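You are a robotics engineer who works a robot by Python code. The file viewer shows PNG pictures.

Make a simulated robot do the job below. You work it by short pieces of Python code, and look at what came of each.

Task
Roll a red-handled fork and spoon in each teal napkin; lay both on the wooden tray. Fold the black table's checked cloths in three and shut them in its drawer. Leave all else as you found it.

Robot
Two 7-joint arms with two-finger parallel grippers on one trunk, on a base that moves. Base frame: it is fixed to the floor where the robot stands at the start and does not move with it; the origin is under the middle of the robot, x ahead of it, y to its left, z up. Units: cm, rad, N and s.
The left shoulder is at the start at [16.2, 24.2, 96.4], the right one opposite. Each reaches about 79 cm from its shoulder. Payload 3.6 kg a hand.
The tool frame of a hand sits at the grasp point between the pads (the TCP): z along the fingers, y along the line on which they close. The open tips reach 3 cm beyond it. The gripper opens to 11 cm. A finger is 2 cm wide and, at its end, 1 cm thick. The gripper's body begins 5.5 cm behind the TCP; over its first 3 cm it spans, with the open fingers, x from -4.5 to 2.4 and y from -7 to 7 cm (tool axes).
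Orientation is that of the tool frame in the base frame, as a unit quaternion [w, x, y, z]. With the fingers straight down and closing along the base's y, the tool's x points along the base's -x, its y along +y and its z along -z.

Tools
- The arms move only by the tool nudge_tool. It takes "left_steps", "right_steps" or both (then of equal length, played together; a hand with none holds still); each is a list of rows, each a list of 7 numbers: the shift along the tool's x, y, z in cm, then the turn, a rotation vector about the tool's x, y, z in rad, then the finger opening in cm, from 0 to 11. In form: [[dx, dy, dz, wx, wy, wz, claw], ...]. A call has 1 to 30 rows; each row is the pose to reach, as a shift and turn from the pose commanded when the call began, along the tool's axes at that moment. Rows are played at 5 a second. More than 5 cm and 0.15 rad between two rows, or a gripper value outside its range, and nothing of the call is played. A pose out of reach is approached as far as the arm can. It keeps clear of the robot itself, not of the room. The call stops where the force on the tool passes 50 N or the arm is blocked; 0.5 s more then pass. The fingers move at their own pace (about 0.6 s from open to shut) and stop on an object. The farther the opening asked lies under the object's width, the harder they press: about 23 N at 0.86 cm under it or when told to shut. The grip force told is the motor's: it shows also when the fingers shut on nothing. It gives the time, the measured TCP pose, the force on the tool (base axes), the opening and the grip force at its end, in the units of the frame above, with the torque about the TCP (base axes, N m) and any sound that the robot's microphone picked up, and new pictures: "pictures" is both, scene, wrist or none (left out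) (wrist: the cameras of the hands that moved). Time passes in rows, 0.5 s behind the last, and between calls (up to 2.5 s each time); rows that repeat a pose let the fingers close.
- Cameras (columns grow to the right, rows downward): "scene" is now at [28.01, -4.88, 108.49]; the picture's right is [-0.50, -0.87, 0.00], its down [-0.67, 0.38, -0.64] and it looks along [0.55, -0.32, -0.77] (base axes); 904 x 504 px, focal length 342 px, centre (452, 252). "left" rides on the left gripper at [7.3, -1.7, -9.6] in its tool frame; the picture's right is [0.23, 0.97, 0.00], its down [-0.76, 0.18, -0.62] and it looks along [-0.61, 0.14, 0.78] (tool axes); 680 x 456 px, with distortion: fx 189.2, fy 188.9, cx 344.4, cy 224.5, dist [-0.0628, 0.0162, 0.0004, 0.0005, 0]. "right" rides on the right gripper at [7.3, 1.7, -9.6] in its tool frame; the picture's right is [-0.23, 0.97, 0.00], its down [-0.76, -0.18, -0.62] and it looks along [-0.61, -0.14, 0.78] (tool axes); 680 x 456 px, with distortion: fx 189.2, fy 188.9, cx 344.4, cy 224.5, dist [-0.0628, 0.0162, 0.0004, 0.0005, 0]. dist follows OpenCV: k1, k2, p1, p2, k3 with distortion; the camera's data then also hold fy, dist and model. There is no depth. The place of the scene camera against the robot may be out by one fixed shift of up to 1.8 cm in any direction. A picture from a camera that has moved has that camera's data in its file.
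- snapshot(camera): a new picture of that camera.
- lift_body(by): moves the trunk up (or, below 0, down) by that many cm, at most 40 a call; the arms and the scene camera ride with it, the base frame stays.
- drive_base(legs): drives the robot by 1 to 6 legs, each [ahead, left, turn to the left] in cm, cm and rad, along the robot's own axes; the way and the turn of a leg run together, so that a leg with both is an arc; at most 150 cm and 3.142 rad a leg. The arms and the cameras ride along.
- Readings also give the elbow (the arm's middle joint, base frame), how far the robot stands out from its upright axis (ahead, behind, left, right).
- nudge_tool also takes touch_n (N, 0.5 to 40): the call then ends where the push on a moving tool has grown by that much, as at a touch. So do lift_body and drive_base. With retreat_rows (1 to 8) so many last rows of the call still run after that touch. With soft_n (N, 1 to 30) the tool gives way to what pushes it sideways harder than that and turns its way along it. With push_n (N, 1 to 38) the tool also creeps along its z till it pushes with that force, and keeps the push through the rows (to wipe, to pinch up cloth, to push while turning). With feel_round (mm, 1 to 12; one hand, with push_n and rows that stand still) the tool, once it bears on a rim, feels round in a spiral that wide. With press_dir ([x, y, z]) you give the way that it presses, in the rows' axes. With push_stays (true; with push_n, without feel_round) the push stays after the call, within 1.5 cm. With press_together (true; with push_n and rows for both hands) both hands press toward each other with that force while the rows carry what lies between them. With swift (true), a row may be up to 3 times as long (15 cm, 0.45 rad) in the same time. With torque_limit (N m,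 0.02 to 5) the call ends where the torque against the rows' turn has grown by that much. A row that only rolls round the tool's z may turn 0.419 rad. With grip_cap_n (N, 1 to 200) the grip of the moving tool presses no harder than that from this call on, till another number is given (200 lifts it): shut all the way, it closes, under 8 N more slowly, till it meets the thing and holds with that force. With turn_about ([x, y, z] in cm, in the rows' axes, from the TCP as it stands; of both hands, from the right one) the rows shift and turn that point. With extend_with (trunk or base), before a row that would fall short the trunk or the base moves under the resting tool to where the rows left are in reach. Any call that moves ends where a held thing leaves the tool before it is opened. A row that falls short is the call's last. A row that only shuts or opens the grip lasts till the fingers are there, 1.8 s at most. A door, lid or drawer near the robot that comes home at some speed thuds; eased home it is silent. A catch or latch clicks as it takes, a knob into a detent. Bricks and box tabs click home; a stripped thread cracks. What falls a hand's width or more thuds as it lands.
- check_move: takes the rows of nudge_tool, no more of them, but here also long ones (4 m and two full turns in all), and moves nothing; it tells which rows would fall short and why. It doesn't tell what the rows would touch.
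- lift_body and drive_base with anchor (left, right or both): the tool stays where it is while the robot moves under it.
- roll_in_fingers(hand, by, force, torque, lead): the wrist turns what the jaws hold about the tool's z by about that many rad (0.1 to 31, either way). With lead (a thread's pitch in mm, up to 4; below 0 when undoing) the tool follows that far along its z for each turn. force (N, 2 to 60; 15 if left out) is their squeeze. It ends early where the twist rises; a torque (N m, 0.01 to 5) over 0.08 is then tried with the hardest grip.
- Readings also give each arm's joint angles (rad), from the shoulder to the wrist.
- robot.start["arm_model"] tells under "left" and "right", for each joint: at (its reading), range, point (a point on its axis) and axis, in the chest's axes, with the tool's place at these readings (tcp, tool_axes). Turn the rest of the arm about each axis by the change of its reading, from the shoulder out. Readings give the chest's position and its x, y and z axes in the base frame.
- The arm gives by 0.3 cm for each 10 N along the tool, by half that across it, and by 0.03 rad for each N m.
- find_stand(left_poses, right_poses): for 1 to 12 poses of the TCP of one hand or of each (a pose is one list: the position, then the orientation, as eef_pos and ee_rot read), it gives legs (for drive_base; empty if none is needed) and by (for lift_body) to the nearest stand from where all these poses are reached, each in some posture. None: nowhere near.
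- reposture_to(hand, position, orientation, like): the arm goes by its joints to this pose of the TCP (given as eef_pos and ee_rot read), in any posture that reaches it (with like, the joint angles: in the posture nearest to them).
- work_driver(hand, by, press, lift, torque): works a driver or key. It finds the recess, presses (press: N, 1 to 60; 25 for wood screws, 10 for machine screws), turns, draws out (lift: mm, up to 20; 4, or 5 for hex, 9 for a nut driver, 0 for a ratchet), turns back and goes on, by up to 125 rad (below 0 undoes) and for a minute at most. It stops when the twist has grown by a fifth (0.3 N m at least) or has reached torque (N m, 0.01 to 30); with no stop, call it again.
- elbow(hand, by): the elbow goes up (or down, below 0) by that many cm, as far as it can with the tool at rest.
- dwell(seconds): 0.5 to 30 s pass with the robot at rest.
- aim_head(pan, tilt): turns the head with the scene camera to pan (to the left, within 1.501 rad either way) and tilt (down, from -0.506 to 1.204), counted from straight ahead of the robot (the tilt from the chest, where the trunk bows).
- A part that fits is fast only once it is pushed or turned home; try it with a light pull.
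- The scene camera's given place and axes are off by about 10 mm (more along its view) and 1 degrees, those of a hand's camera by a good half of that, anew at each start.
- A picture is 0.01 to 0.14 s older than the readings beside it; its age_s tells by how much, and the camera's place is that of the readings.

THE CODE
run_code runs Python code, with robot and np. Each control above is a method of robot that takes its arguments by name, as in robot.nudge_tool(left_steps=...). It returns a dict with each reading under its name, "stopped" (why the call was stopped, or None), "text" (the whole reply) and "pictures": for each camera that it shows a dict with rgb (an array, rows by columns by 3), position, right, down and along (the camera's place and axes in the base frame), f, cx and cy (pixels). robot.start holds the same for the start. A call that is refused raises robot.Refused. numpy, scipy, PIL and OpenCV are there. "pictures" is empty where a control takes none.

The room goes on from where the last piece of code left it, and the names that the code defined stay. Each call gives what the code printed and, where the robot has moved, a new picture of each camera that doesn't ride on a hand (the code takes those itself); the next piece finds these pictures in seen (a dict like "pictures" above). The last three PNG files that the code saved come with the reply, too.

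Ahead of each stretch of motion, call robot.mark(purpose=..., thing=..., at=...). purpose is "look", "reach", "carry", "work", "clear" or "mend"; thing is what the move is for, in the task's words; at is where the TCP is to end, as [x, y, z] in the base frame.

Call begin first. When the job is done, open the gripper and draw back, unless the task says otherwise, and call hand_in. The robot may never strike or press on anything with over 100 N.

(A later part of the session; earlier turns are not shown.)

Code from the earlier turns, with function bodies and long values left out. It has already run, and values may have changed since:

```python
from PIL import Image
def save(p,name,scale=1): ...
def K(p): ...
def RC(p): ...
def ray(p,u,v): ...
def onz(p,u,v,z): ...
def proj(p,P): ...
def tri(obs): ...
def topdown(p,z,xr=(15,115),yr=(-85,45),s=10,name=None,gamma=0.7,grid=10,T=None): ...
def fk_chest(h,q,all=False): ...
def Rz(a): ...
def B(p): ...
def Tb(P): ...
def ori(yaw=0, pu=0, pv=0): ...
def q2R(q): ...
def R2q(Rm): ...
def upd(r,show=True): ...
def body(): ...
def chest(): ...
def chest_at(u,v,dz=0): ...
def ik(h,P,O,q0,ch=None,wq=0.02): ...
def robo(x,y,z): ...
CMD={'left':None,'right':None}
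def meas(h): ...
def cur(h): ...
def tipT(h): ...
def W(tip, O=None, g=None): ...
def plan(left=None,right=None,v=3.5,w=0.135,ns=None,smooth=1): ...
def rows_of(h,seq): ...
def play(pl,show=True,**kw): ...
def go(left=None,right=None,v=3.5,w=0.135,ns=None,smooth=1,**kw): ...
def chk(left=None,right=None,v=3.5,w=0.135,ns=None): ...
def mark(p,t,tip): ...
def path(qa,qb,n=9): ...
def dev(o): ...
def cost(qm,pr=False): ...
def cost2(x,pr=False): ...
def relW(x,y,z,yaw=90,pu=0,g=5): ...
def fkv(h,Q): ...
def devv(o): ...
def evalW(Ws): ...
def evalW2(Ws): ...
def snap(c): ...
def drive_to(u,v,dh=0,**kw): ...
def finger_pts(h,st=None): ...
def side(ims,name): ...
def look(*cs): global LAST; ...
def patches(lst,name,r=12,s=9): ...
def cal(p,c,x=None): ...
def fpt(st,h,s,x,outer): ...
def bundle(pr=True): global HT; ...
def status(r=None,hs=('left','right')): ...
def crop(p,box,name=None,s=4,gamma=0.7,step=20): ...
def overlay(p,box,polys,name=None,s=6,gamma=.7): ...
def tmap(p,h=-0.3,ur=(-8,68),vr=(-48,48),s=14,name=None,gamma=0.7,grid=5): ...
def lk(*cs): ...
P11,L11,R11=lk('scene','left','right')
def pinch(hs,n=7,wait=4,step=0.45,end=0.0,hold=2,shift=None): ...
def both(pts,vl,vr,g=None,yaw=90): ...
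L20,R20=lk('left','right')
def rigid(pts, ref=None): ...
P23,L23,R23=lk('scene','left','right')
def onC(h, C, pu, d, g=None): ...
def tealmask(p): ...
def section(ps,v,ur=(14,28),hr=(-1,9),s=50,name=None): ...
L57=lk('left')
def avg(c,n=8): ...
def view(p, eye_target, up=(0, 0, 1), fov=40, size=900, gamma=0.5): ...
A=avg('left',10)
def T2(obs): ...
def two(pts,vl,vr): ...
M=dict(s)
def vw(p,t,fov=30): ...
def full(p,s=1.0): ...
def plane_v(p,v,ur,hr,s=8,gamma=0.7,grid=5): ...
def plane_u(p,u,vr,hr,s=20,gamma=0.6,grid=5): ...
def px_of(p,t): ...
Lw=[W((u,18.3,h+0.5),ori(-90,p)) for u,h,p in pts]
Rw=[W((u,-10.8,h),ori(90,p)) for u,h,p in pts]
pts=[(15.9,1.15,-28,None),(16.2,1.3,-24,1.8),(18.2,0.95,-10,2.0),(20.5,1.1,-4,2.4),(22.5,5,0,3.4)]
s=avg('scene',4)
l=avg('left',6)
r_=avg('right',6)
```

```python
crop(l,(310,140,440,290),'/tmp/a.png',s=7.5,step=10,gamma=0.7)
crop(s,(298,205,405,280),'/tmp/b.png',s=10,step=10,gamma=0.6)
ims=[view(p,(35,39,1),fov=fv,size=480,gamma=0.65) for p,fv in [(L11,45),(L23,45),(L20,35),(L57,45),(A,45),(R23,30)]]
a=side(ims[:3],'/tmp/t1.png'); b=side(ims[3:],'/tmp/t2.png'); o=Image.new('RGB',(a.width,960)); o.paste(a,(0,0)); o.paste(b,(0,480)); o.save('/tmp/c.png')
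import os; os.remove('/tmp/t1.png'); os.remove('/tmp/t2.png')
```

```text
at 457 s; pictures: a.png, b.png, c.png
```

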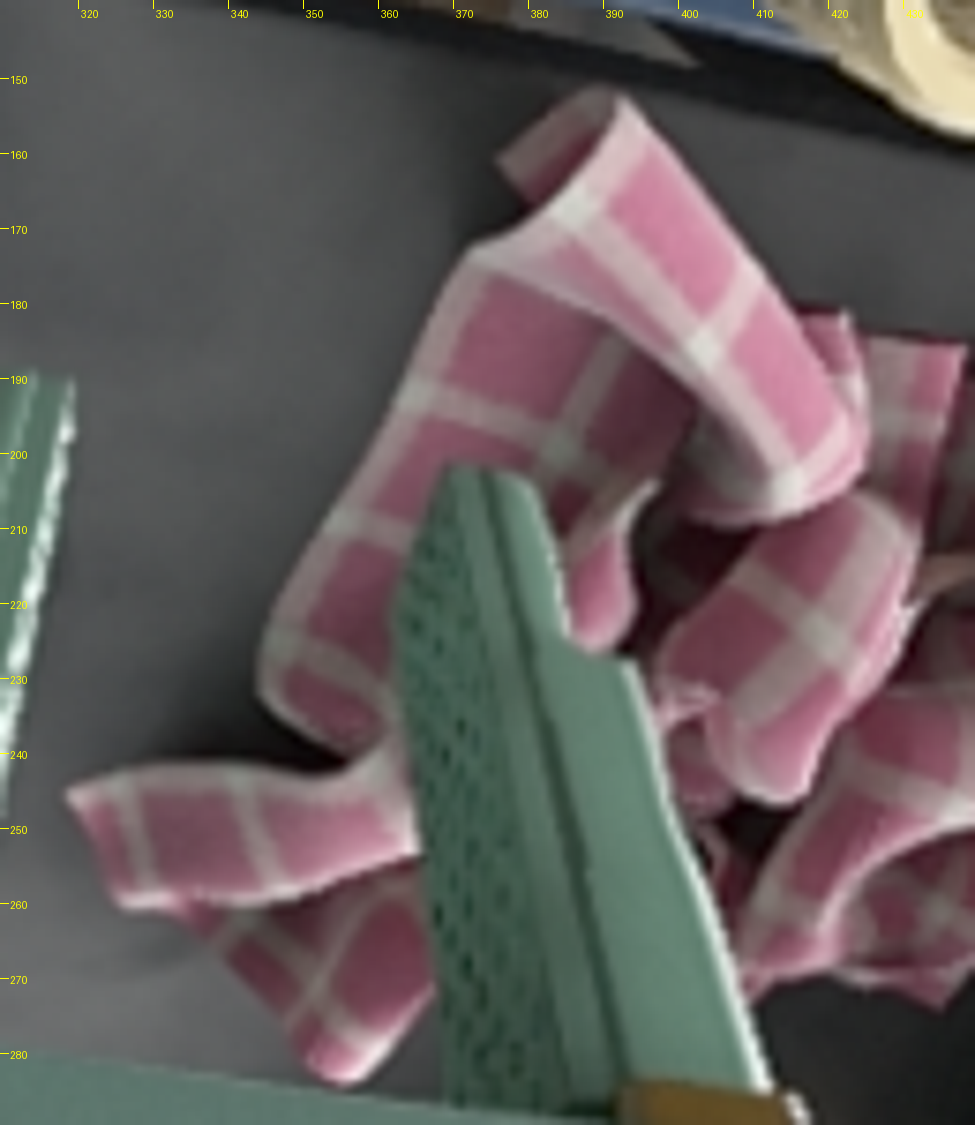

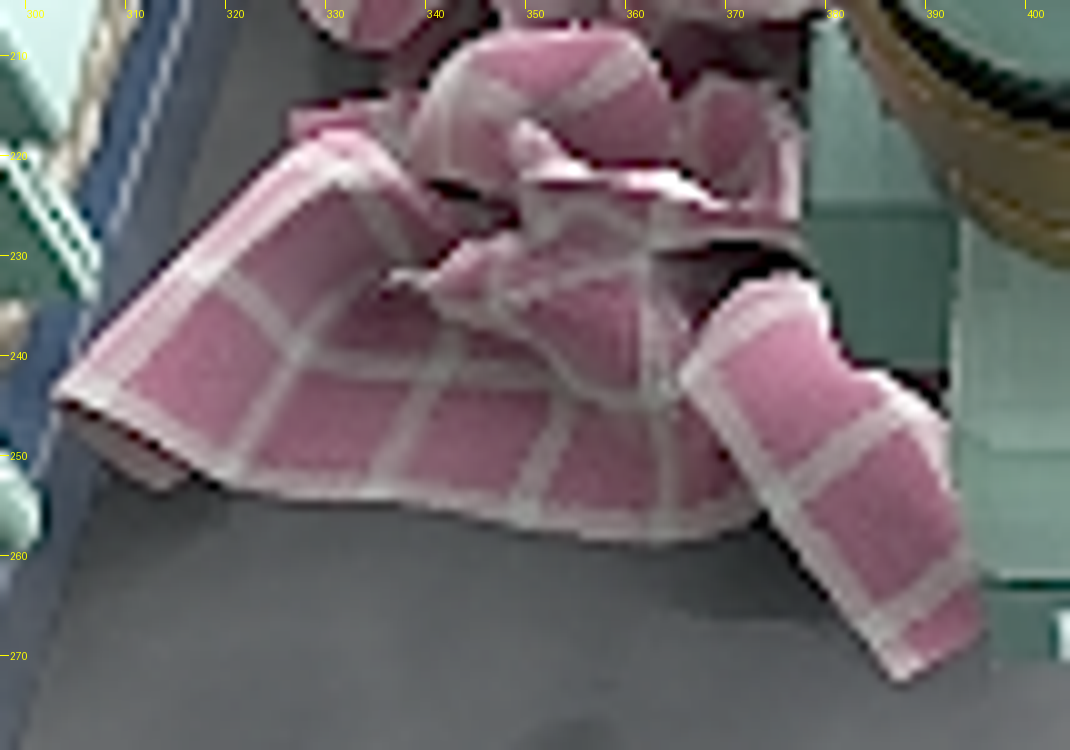

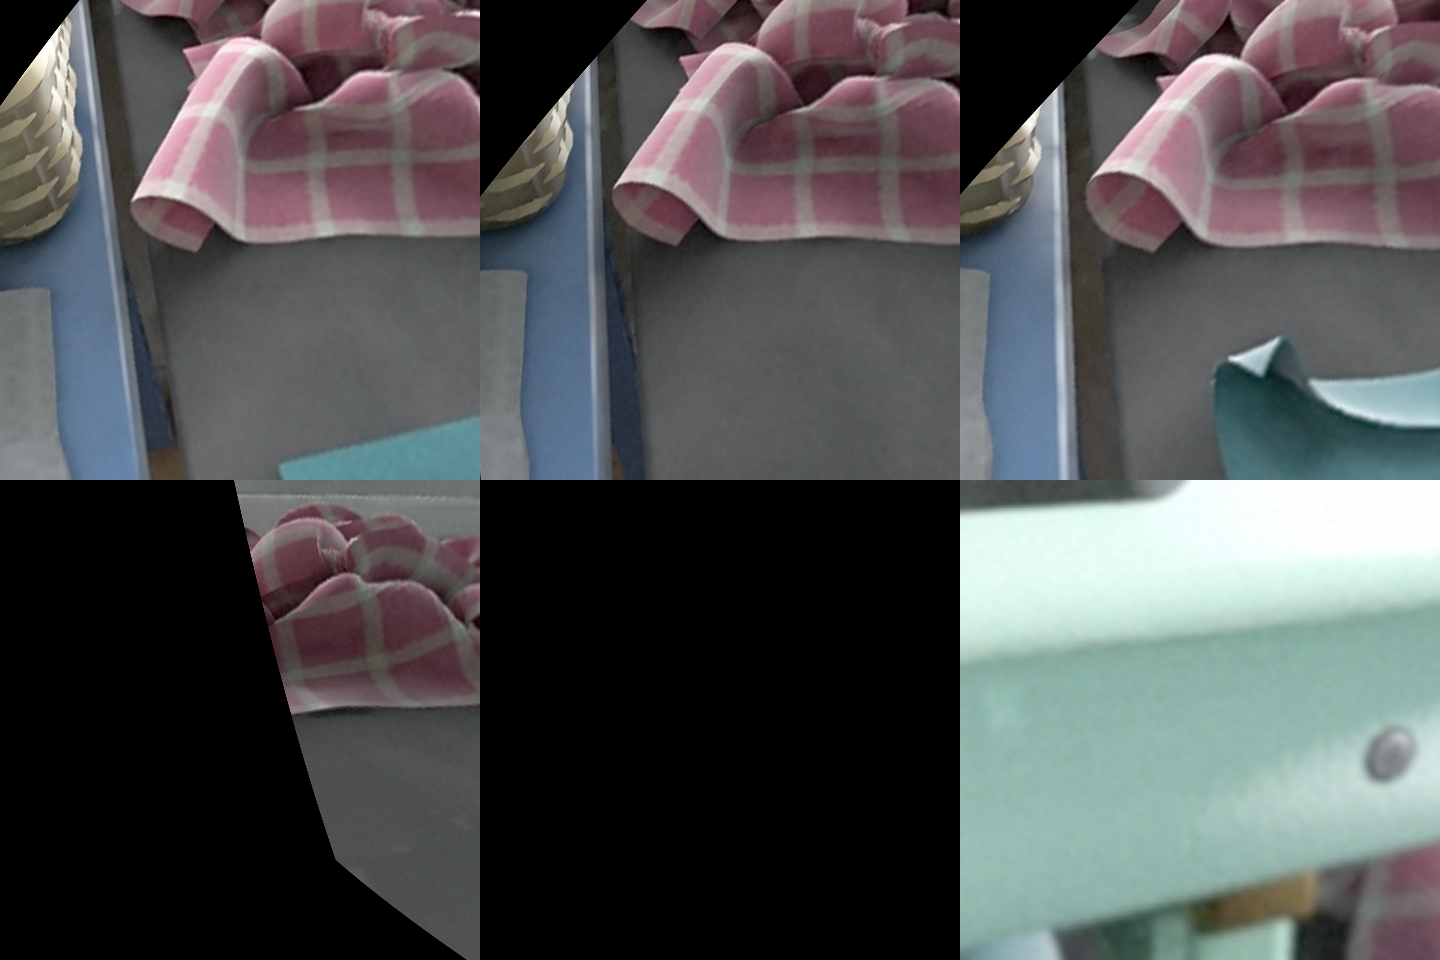

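```python
print('corner',T2([(s,387.5,272.5),(l,319,245),(r_,336,209)]))
print('edge #1',T2([(s,384.5,267),(l,327,242.5)]))
print('edge #2',T2([(s,375.5,254.5),(l,341.5,242)]))
print('edge #3',T2([(s,366,242),(l,360,238)]))
print('cross2',T2([(s,388,245),(l,346,259)]))
l0=l
side([view(p,(33,26,1.5),fov=fv,size=520,gamma=0.65) for p,fv in [(l,28),(r_,32),(M,11)]],'/tmp/a.png')
crop(r_,(255,175,345,285),'/tmp/b.png',s=7,step=10,gamma=0.6)
```

```text
corner (array([31.5, 25.9, -0.3]), [0.29, 0.21, 0.17])
edge #1 (array([32.5, 26.7, -0. ]), [0.18, 0.18])
edge #2 (array([34.3, 28.4,  1.4]), [0.14, 0.14])
edge #3 (array([36.4, 30.2,  2.4]), [0.08, 0.08])
cross2 (array([35.4, 26.1,  2.6]), [0.05, 0.05])
at 457 s; pictures: a.png, b.png
```

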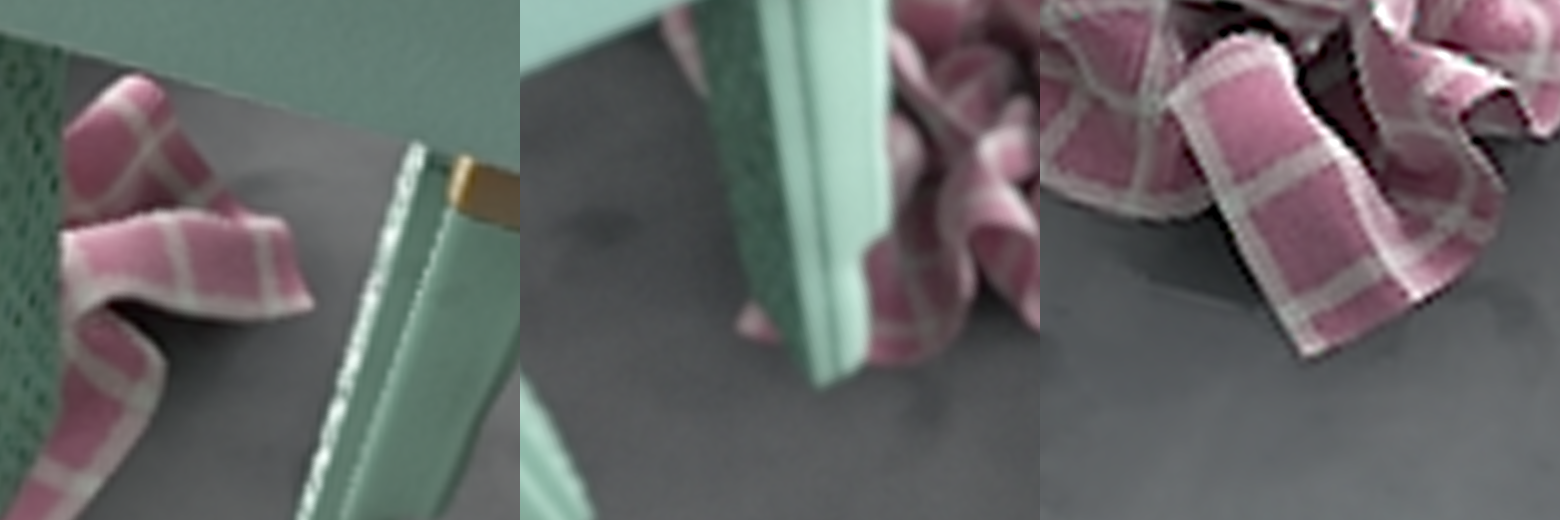

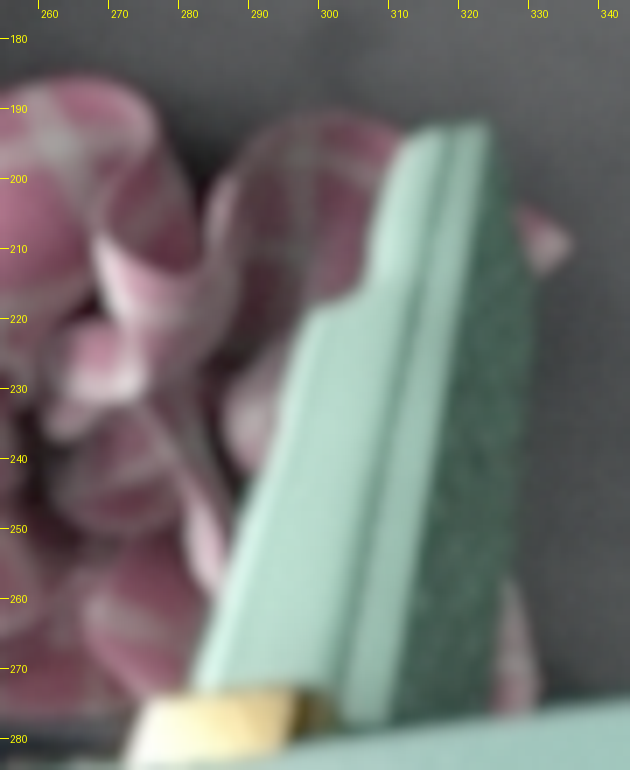

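```python
C=np.array([34.37,25.26])
for lean in (0,8,15):
    O=ori(42,lean*0.74,lean*0.67)
    chk(right=[W((C[0],C[1],5),O,3.8),W((C[0],C[1],0.2),O,3.8)])
```

```text
9 rows: right hand would fall short: row 7, 8, 9 (row 7: joint 2 at its end (1 is at the shoulder); short by 1.3 cm and 0.105 rad; the last pose is in reach with the trunk moved by -15.0 cm; with extend_with the robot looks for a place from which the rows are in reach)
9 rows: every row is in reach
9 rows: every row is in reach
at 457 s; pictures: scene
```

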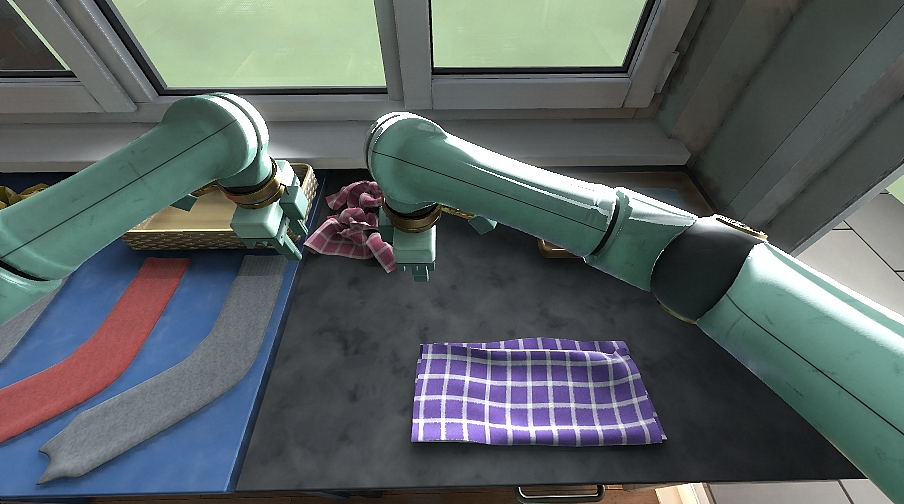

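```python
O=ori(42,9*0.74,9*0.67)
mark('reach','pink checked cloth (near-right corner)',(C[0],C[1],0.1))
go(right=[W((C[0]-0.5,C[1]-0.45,4.5),O,3.9),W((C[0],C[1],0.55),O,3.9)],v=[2.5,1.1])
r_=avg('right',3); a1=crop(r_,(260,120,440,280),s=3.8,step=20,gamma=0.6); a1.save('/tmp/a.png')
```

```text
t 459.7 stopped: None
  l tip [30.9  39.04  8.77] z [ 0.14  0.   -0.99] x [-0.  1.  0.] F [ 0.46 -0.2   0.  ] w 3.65 gf 0.1 elb [ 7. 58. 27.] q [ 1.2  0.7 -1.   1.7  1.7 -2.  -0.1]
  r tip [34.29 25.27  0.01] z [ 0.11  0.1  -0.99] x [-0.73 -0.66 -0.15] F [0.07 0.12 0.9 ] w 3.7 gf 0.1 elb [11.  4. 28.] q [ 1.3 -0.3 -1.2  0.5  1.3 -1.5  0.5]
at 460 s; pictures: scene, a.png
```

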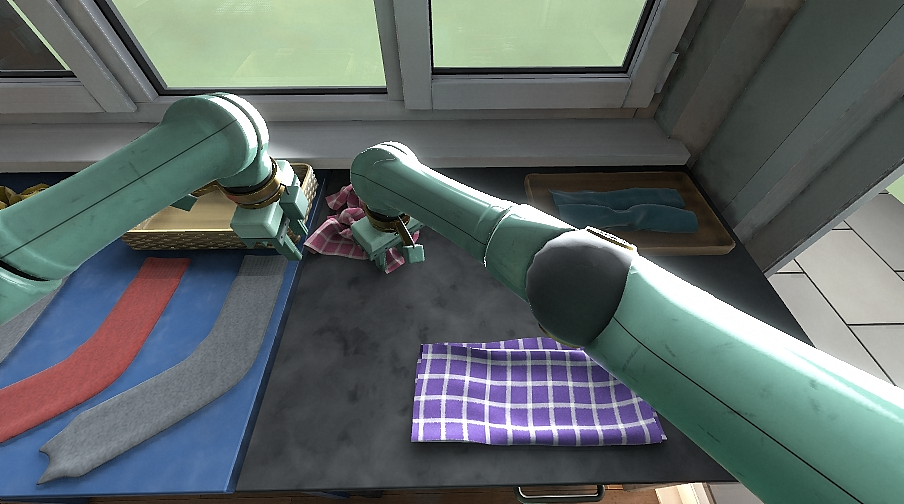

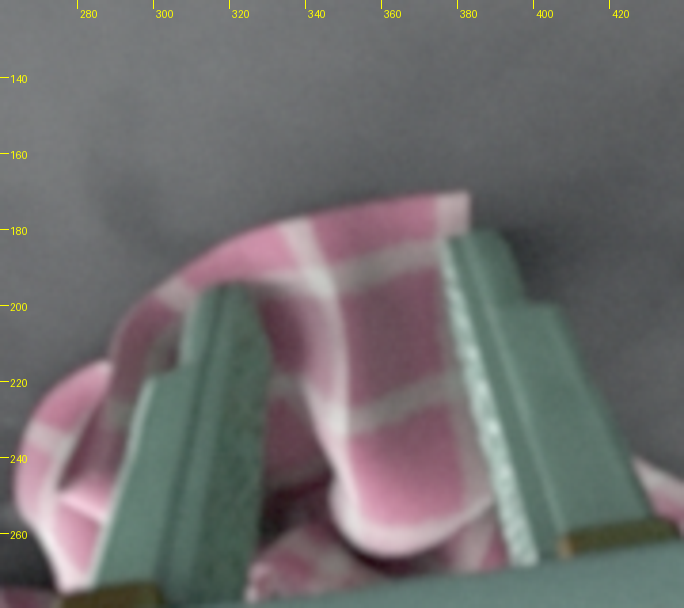

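```python
pinch(['right'],wait=2,step=0.42,n=7)
CMD['right']=None
mark('work','pink checked cloth (pull it out by the corner)',(24,1,2))
go(right=[W((34.3,25.2,1.2))],v=0.5,ns=[3],show=False)
go(right=[W((30,19,2.5),ori(55,4,3)),W((26,9,2),ori(72)),W((24,1,1.8),ori(76))],v=2.2)
s=avg('scene',4); l=avg('left',6)
crop(l,(240,100,520,300),'/tmp/b.png',s=3.6,step=20)
tmap(s,0.3,(16,58),(-4,46),s=20,name='/tmp/a.png',grid=2)
```

```text
t 469.0 stopped: None
  l tip [30.89 39.02  8.83] z [ 0.14  0.   -0.99] x [-0.  1.  0.] F [ 0.68 -0.25  0.1 ] w 3.65 gf 0.0 elb [ 7. 58. 27.] q [ 1.2  0.7 -1.   1.7  1.7 -2.  -0.1]
  r tip [34.35 25.31 -0.01] z [ 0.11  0.11 -0.99] x [-0.73 -0.66 -0.15] F [ 1.6  -0.23  7.6 ] w 0.23 gf 8.1 elb [11.  4. 28.] q [ 1.3 -0.3 -1.2  0.5  1.3 -1.5  0.5]
  extra {'left_mean force': [0.38, -0.23, 0.12], 'right_mean force': [0.82, -0.34, 6.97]}
t 473.7 stopped: None
  l tip [30.94 39.03  8.76] z [ 0.14  0.   -0.99] x [-0.  1.  0.] F [ 0.58 -0.27  0.3 ] w 3.65 gf 0.0 elb [ 7. 58. 27.] q [ 1.2  0.7 -1.   1.7  1.7 -2.  -0.1]
  r tip [23.95  0.99  1.62] z [-0.01  0.   -1.  ] x [-0.24 -0.97 -0.  ] F [ 0.19  0.05 -0.5 ] w 0.23 gf 8.0 elb [  7. -22.  23.] q [ 1.1  0.5 -1.2  1.7  1.7 -2.   0.4]
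at 474 s; pictures: scene, b.png, a.png
```

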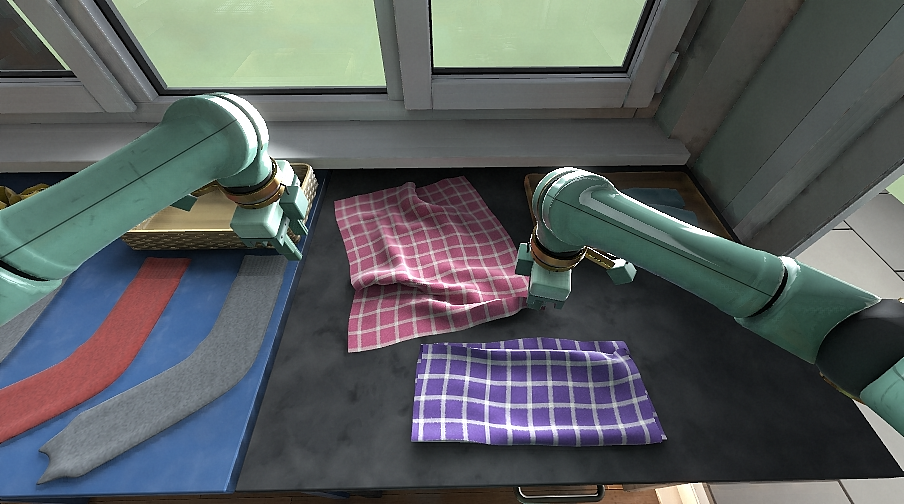

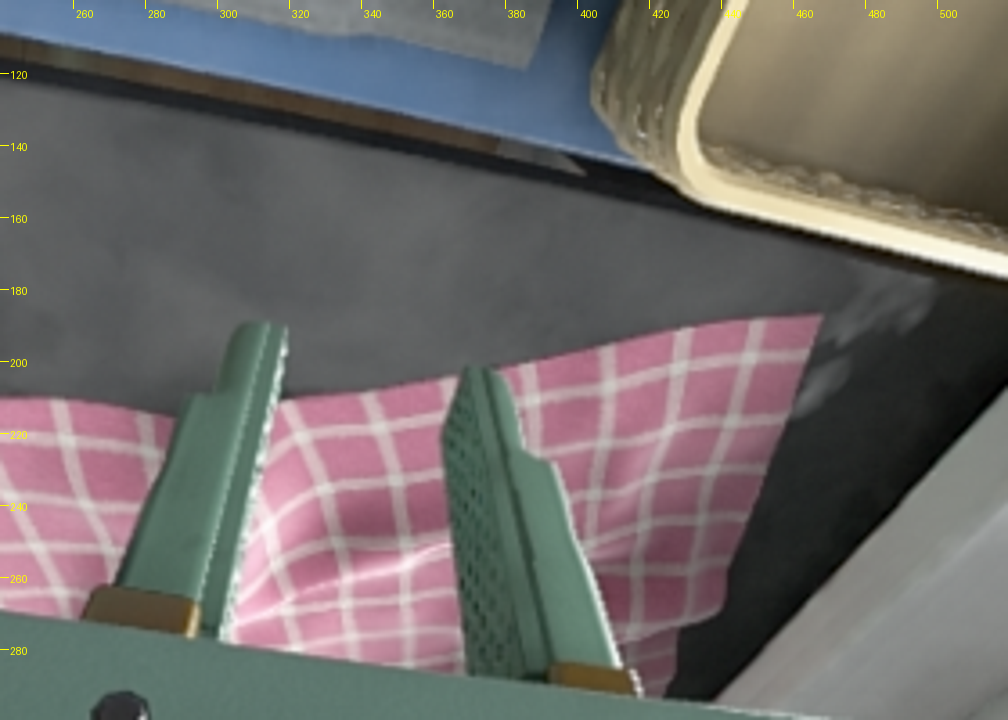

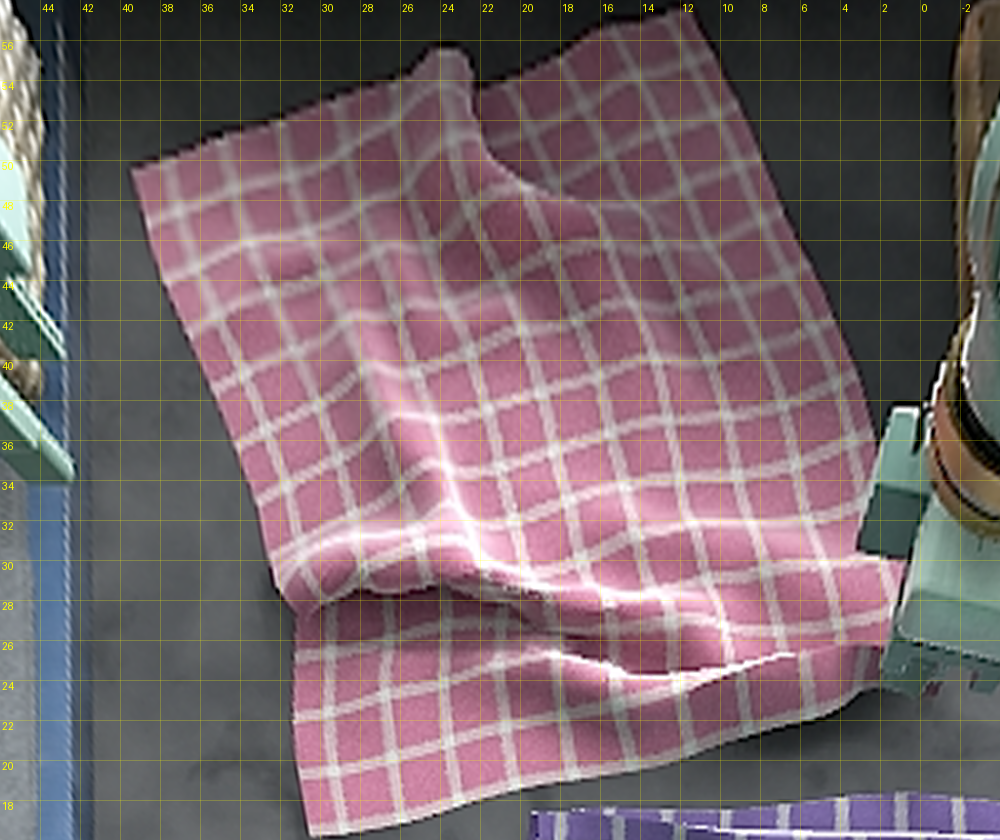

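```python
go(right=[W((22,0.6,3),ori(82)),W((19.6,0.2,2.8),ori(90)),W((20,0.2,1.6)),W((20,0.2,1.9),None,2.8),W((22,1,6),ori(92),3.8)],v=[1.3,1.3,1.2,1,2.2],ns=[0,0,0,2,0],show=False)
mark('reach','pink checked cloth (third line)',(39.5,6,0))
go(left=[W((33,36,7.5),ori(-82,4),4.2),W((35.5,33,5.5),ori(-75,0),4.2)],right=[W((31,3.5,7),ori(98),4.2),W((39,6,5.2),ori(103),4.2)],v=3.2)
s=avg('scene',4); l=avg('left',5); r_=avg('right',5)
tmap(s,0.3,(10,58),(-4,46),s=19,name='/tmp/a.png',grid=2)
side([tmap(l,0.4,(24,54),(22,42),s=28,grid=2),tmap(r_,-0.1,(26,56),(-2,18),s=28,grid=2)],'/tmp/b.png')
```

```text
t 478.2 stopped: None
  l tip [35.39 33.03  5.15] z [-0.01  0.01 -1.  ] x [-0.26  0.97  0.01] F [-0.02  0.1   0.4 ] w 4.05 gf 0.2 elb [12. 49. 26.] q [ 1.3  0.4 -1.1  1.2  1.7 -2.   0.1]
  r tip [38.97  5.95  4.92] z [-0.01 -0.   -1.  ] x [ 0.22 -0.98  0.  ] F [0.1  0.02 0.2 ] w 4.12 gf 0.1 elb [14. -8. 28.] q [ 1.4  0.1 -1.   0.8  1.6 -1.9 -0.6]
at 478 s; pictures: scene, a.png, b.png
```

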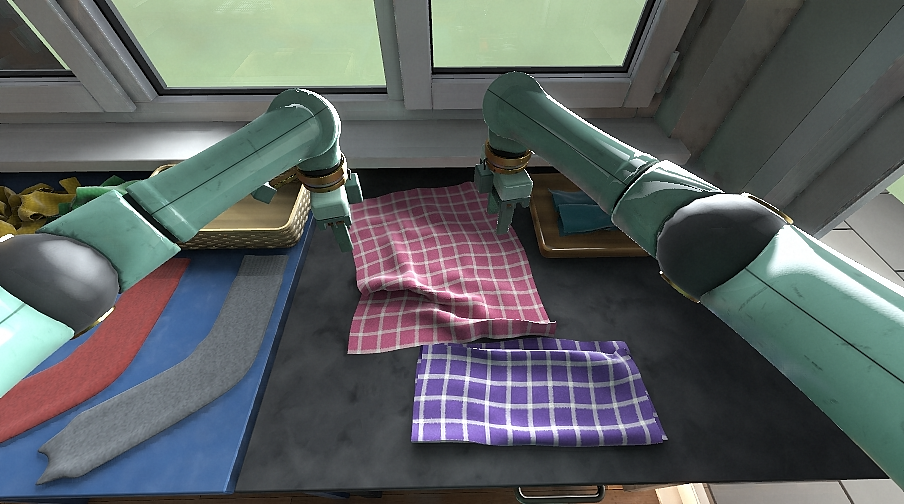

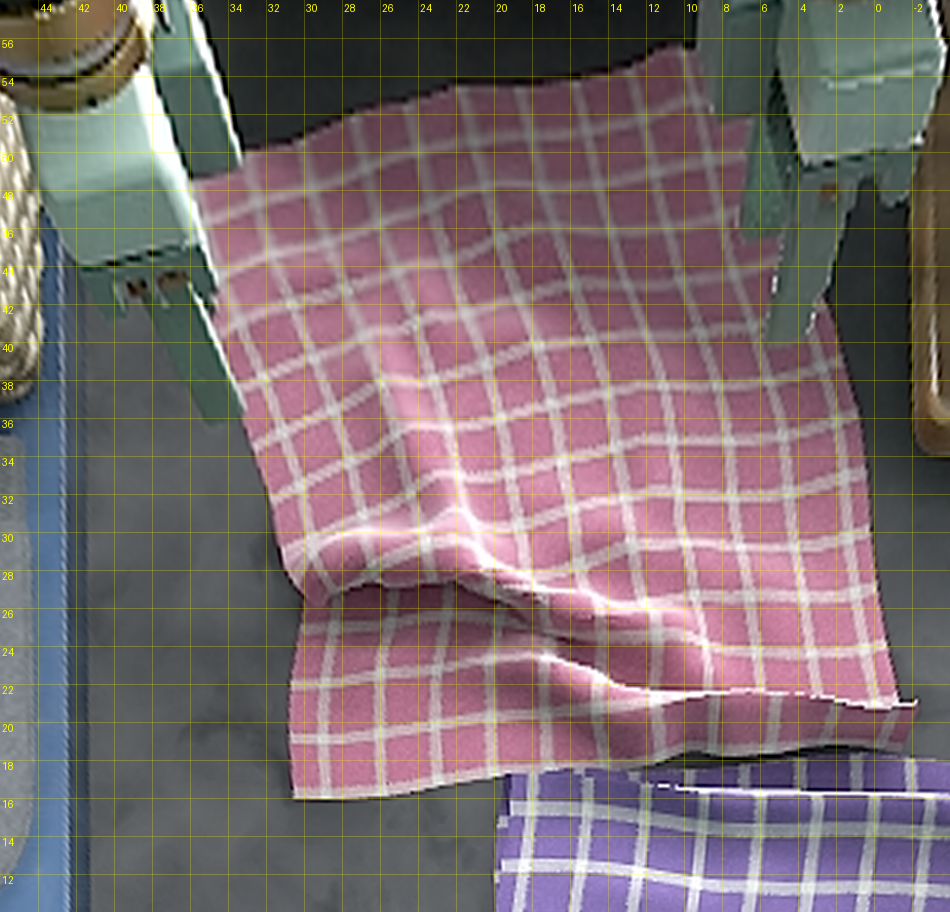

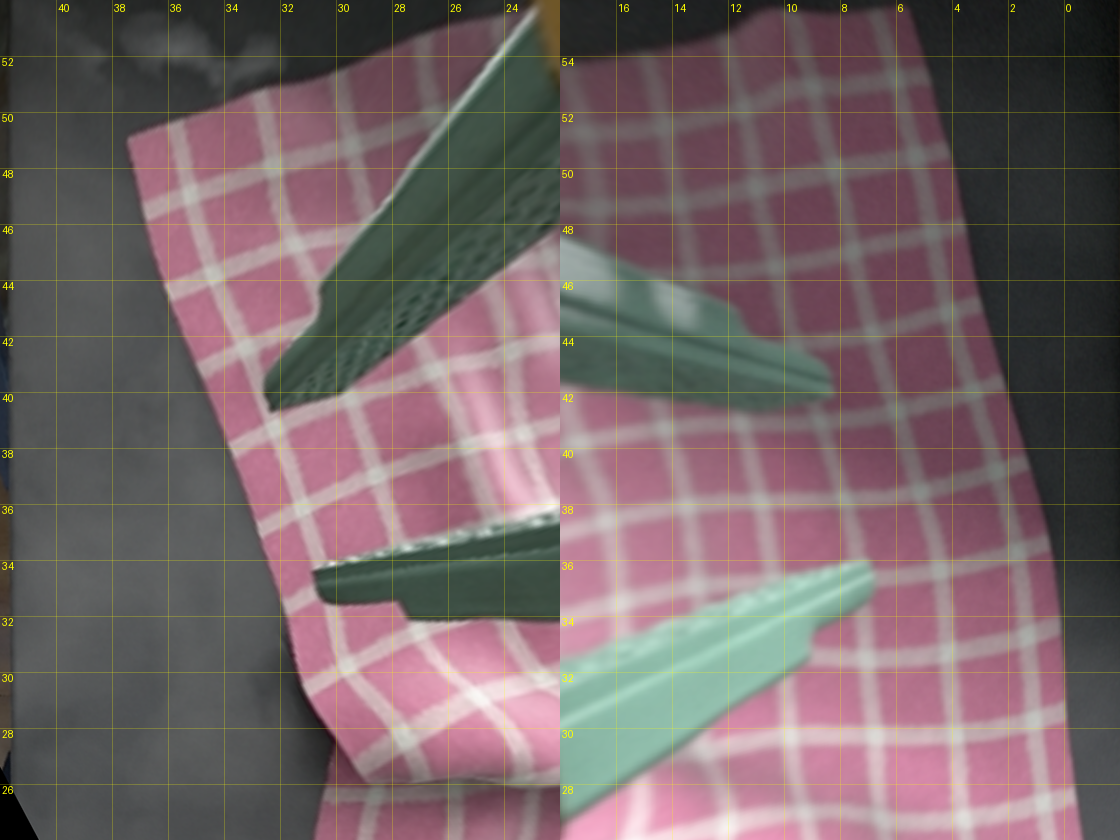

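```python
Lw=[W((36.3,31.55,2.6),ori(-70)),W((36.3,31.55,0.8))]; Rw=[W((42.4,3.95,2.4),ori(106)),W((42.4,3.95,0.45))]
chk(Lw,[Rw[0],W((42.4,3.95,-0.5))])
```

```text
3 rows: right hand would fall short: row 2, 3 (row 2: the arm is stretched; short by 0.9 cm and 0.017 rad; the last pose is in reach with the trunk moved by -10.0 cm; with extend_with the robot looks for a place from which the rows are in reach)
at 478 s; pictures: scene
```

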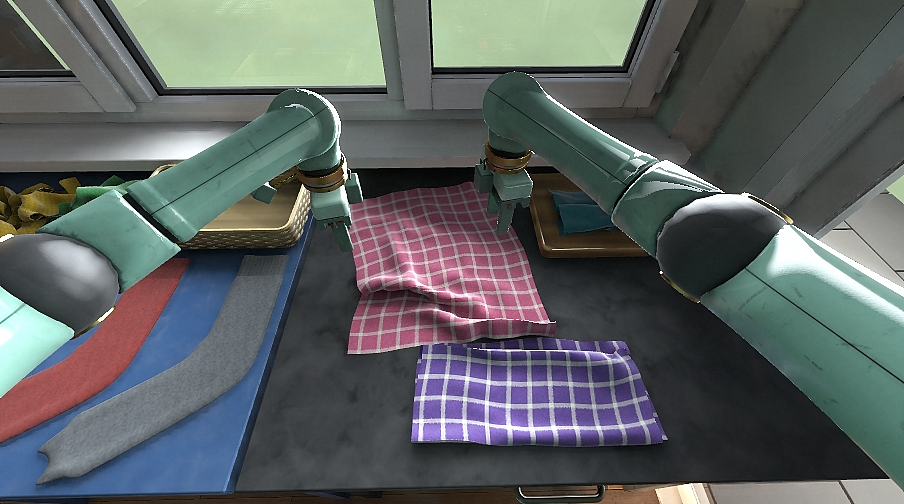

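```python
r=upd(robot.lift_body(by=-10,anchor='both')); CMD['left']=CMD['right']=None; body()
chk(Lw,[Rw[0],W((42.4,3.95,-0.5))])
l=avg('left',3); r_=avg('right',3)
side([tmap(l,0.4,(24,54),(22,42),s=28,grid=2),tmap(r_,-0.1,(26,56),(-2,18),s=28,grid=2)],'/tmp/b.png')
```

```text
t 480.4 stopped: None
  l tip [35.44 33.07  5.22] z [-0.    0.01 -1.  ] x [-0.26  0.96  0.01] F [ 0.7   0.07 -0.4 ] w 4.05 gf 0.0 elb [16. 54. 21.] q [ 1.6  0.5 -1.1  1.6  2.1 -2.3  0.5]
  r tip [38.95  5.9   4.97] z [-0.01 -0.   -1.  ] x [ 0.22 -0.98  0.  ] F [ 0.07  0.12 -0.3 ] w 4.12 gf 0.0 elb [ 18. -13.  21.] q [ 1.6  0.2 -1.1  1.2  2.  -2.3 -0.1]
base uv [-24.95  15.9 ] rel heading -0.0030000000000000027 chest [-12.82  15.77  30.18] axes [[0.9154, -0.2275, -0.3321], [0.2412, 0.9705, 0.0], [0.3223, -0.0801, 0.9432]] travel [-13.5, 62.8] out [70.0, 30.0, 46.0, 36.0] head [0.0, 0.92]
3 rows: every row is in reach
at 480 s; pictures: scene, b.png
```

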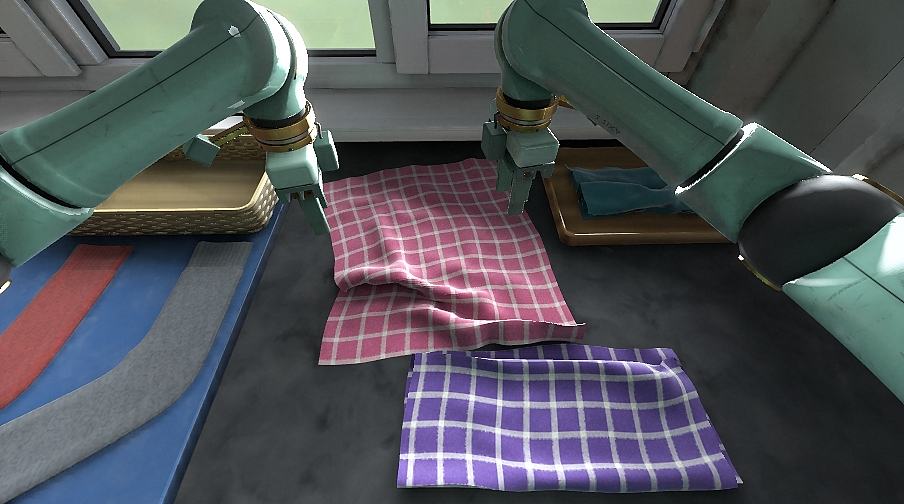

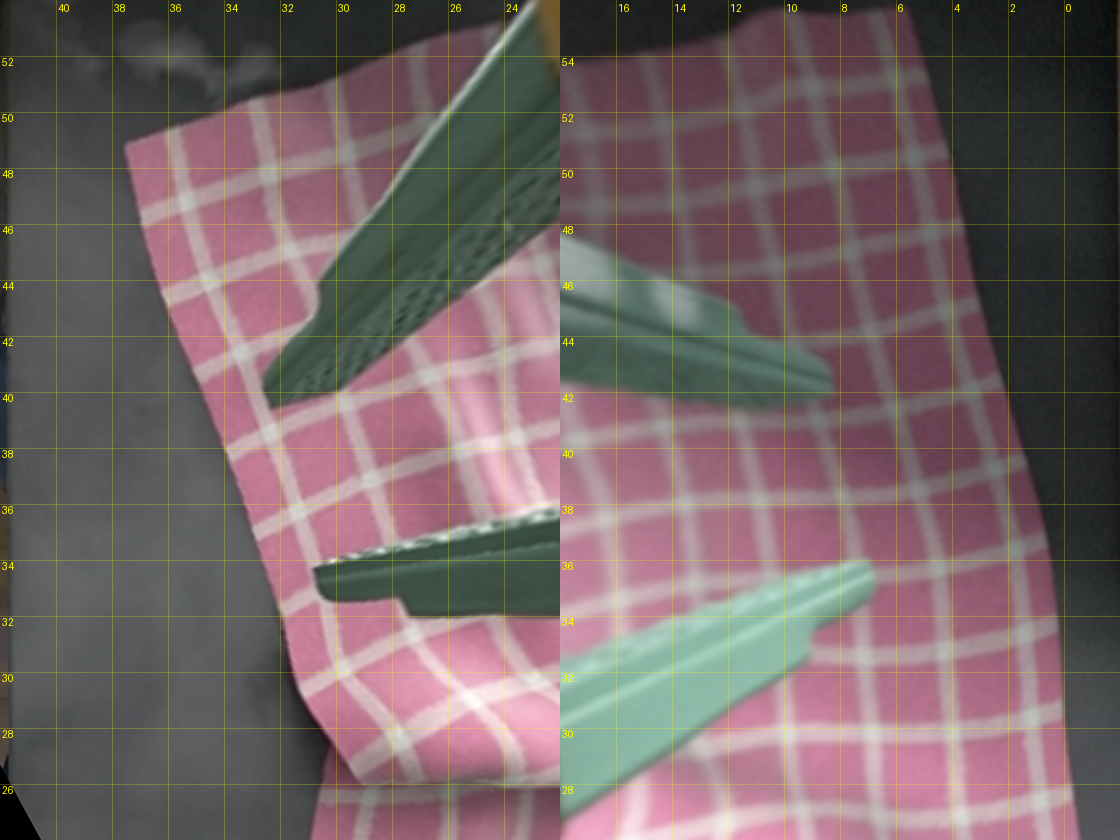

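```python
Lw=[W((36.2,31.7,2.6),ori(-70)),W((36.2,31.7,0.8))]; Rw=[W((42.4,3.95,2.4),ori(106)),W((42.4,3.95,0.45))]
go(left=Lw,right=Rw,v=[1.6,1.0],show=False)
pinch(['left','right'],wait=3,step=0.42,n=8.5)
s=avg('scene',3); l=avg('left',3); r_=avg('right',3)
side([crop(l,(260,120,440,280),s=3.8,step=20),crop(r_,(260,120,440,280),s=3.8,step=20)],'/tmp/b.png')
```

```text
t 491.7 stopped: None
  l tip [36.21 31.6   0.3 ] z [-0.   -0.01 -1.  ] x [-0.34  0.94 -0.01] F [-0.99  0.28  9.  ] w 0.2 gf 22.9 elb [16. 52. 18.] q [ 1.5  0.5 -1.1  1.5  1.9 -2.2  0.4]
  r tip [42.41  4.04 -0.15] z [ 0.01  0.   -1.  ] x [ 0.28 -0.96  0.  ] F [-0.76 -0.7   8.2 ] w 0.42 gf 3.3 elb [ 18. -11.  19.] q [ 1.5  0.2 -1.   1.   1.7 -2.2 -0.5]
  extra {'left_mean force': [0.02, 0.28, 8.32], 'right_mean force': [-0.8, -0.32, 8.05]}
at 492 s; pictures: scene, b.png
```

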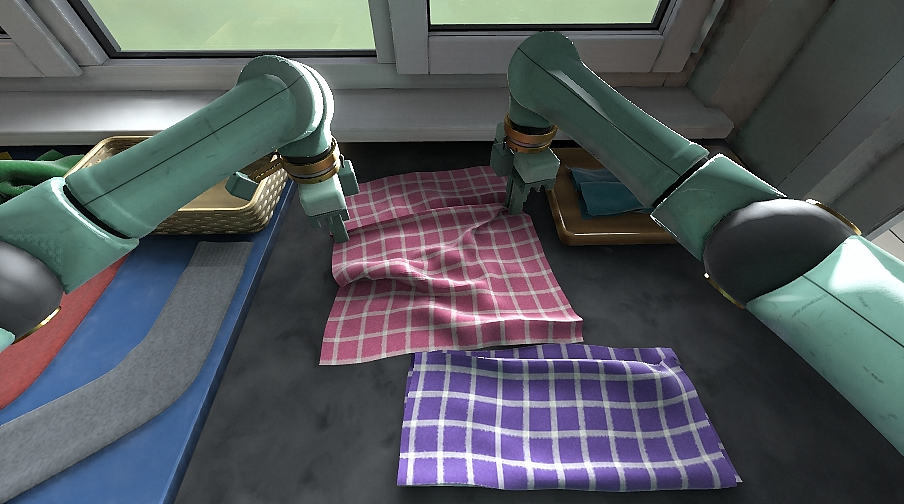

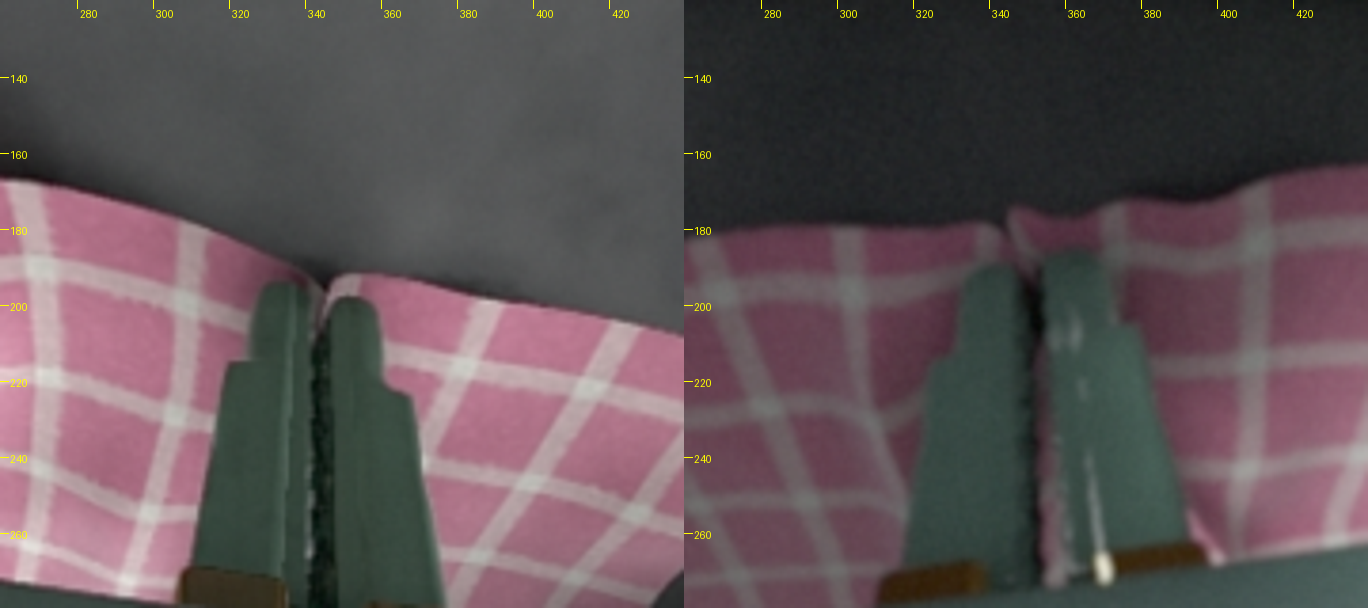

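```python
CMD['left']=CMD['right']=None
mark('work','pink checked cloth (fold it in three)',(35,30,29))
go(left=[W((36.2,31.65,1.2))],right=[W((42.4,3.95,0.8))],v=0.5,ns=[3],show=False)
Lw=[W((35.6,31.2,8),ori(-78,5)),W((35,30.2,19),ori(-87,15)),W((35,30,29.6),ori(-90,25))]
Rw=[W((40,2.7,7.4),ori(100,5)),W((36.3,1.3,18.2),ori(93,15)),W((35,1.05,28.4),ori(90,25))]
chk(Lw,Rw)
go(left=Lw,right=Rw,v=[2,2.4,1.6])
s=lk('scene'); l=lk('left'); r_=lk('right')
plane_u(s,35,(-6,38),(-3,34),s=22).save('/tmp/a.png')
side([crop(l,(220,60,420,300),s=3.3,step=20),crop(r_,(280,50,480,290),s=3.3,step=20)],'/tmp/b.png')
```

```text
11 rows: every row is in reach
t 496.6 stopped: None
  l tip [34.96 29.91 29.18] z [ 0.42  0.01 -0.91] x [-0.    1.    0.01] F [ 0.34 -2.7  -0.3 ] w 0.2 gf 23.1 elb [17. 54. 35.] q [ 2.1  0.5 -1.1  1.8  2.3 -2.5  0.5]
  r tip [35.09  0.99 27.86] z [ 0.42  0.   -0.91] x [-0.   -1.   -0.01] F [ 0.46  2.79 -0.6 ] w 0.2 gf 22.9 elb [ 16. -23.  34.] q [ 2.   0.6 -1.1  1.8  2.3 -2.4  0.5]
at 497 s; pictures: scene, a.png, b.png
```

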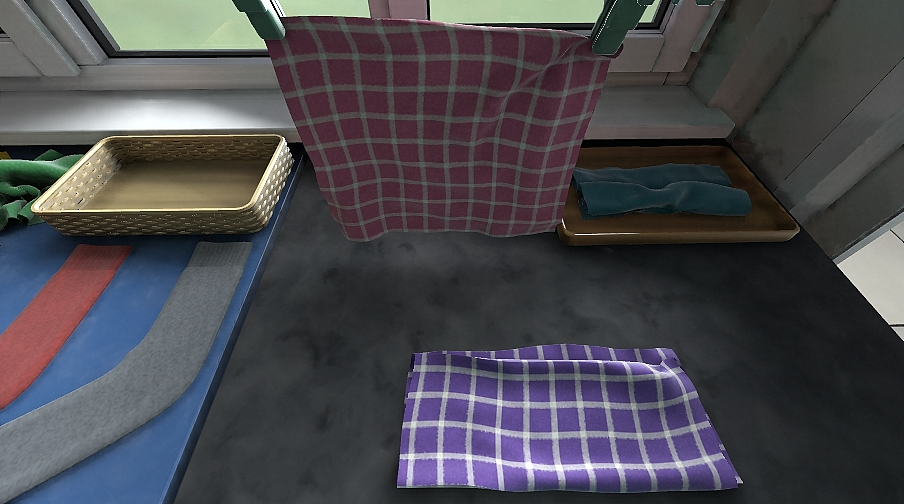

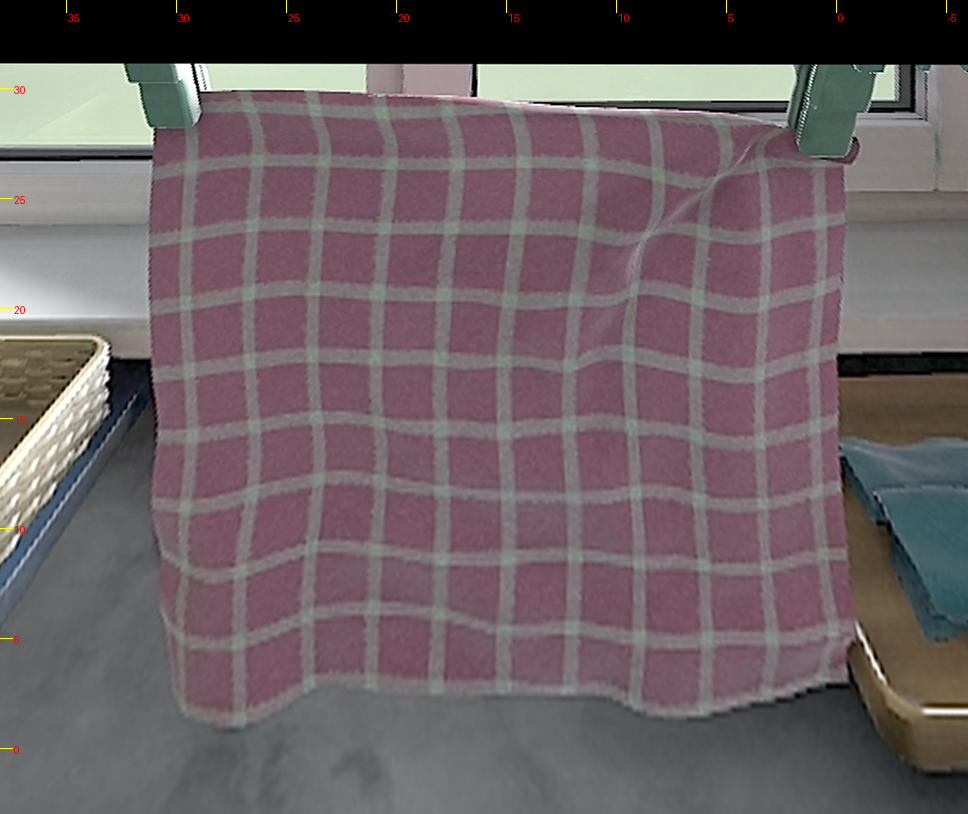

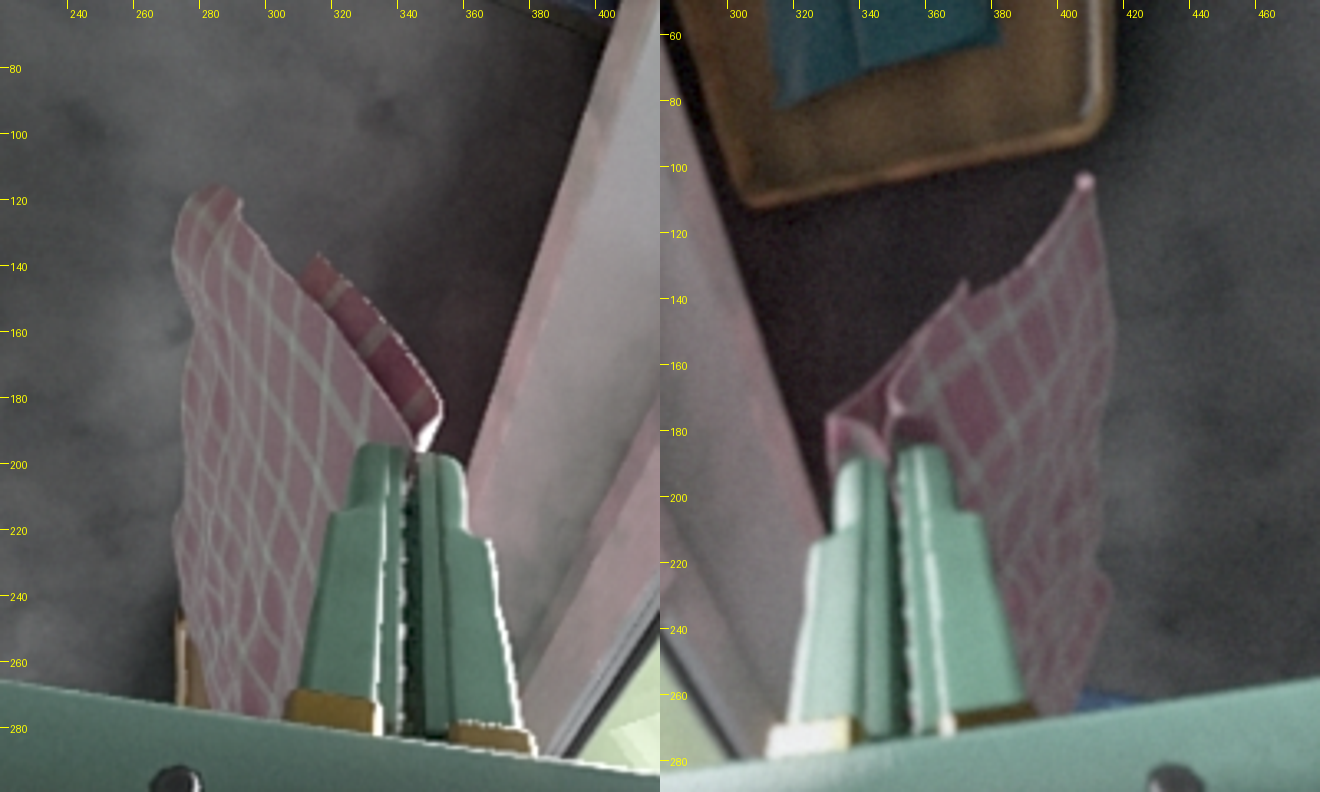

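```python
pts=[(34.8,26.6,22),(27.5,19.6,8),(19.9,12.3,-8)]
Lw=[W((u,29.85,h+1.3),ori(-90,p)) for u,h,p in pts]; Rw=[W((u,1.2,h),ori(90,p)) for u,h,p in pts]
pts2=[(21.7,11.5,-10),(25.7,7.6,-16),(29.6,3.7,-22),(31.6,1.5,-26)]
Lw2=[W((u+d,29.85,h+e),ori(-90,p)) for (u,h,p),d,e in zip(pts2,[0,0.2,0.6,1.0],[1.3,1.2,0.9,0.5])]; Rw2=[W((u,1.2,h),ori(90,p)) for u,h,p in pts2]
chk(Lw+Lw2,Rw+Rw2)
go(left=Lw,right=Rw,v=[1,1.8,1.6])
s=avg('scene',2); l=avg('left',2); r_=avg('right',2)
side([tmap(l,0.4,(16,40),(16,36),s=28,grid=2),tmap(r_,-0.1,(16,40),(-4,16),s=28,grid=2)],'/tmp/b.png')
```

```text
15 rows: every row is in reach
t 501.6 stopped: None
  l tip [19.89 29.91 13.14] z [-0.13  0.   -0.99] x [-0.  1.  0.] F [ 0.62 -0.88  0.3 ] w 0.2 gf 23.3 elb [15. 57. 29.] q [ 1.9  0.7 -1.3  2.1  2.6 -2.3  0.7]
  r tip [19.93  1.23 11.8 ] z [-0.14  0.   -0.99] x [ 0. -1. -0.] F [ 0.17  0.56 -0.4 ] w 0.2 gf 23.4 elb [ 15. -26.  28.] q [ 1.8  0.7 -1.3  2.1  2.6 -2.3  0.7]
at 502 s; pictures: scene, b.png
```

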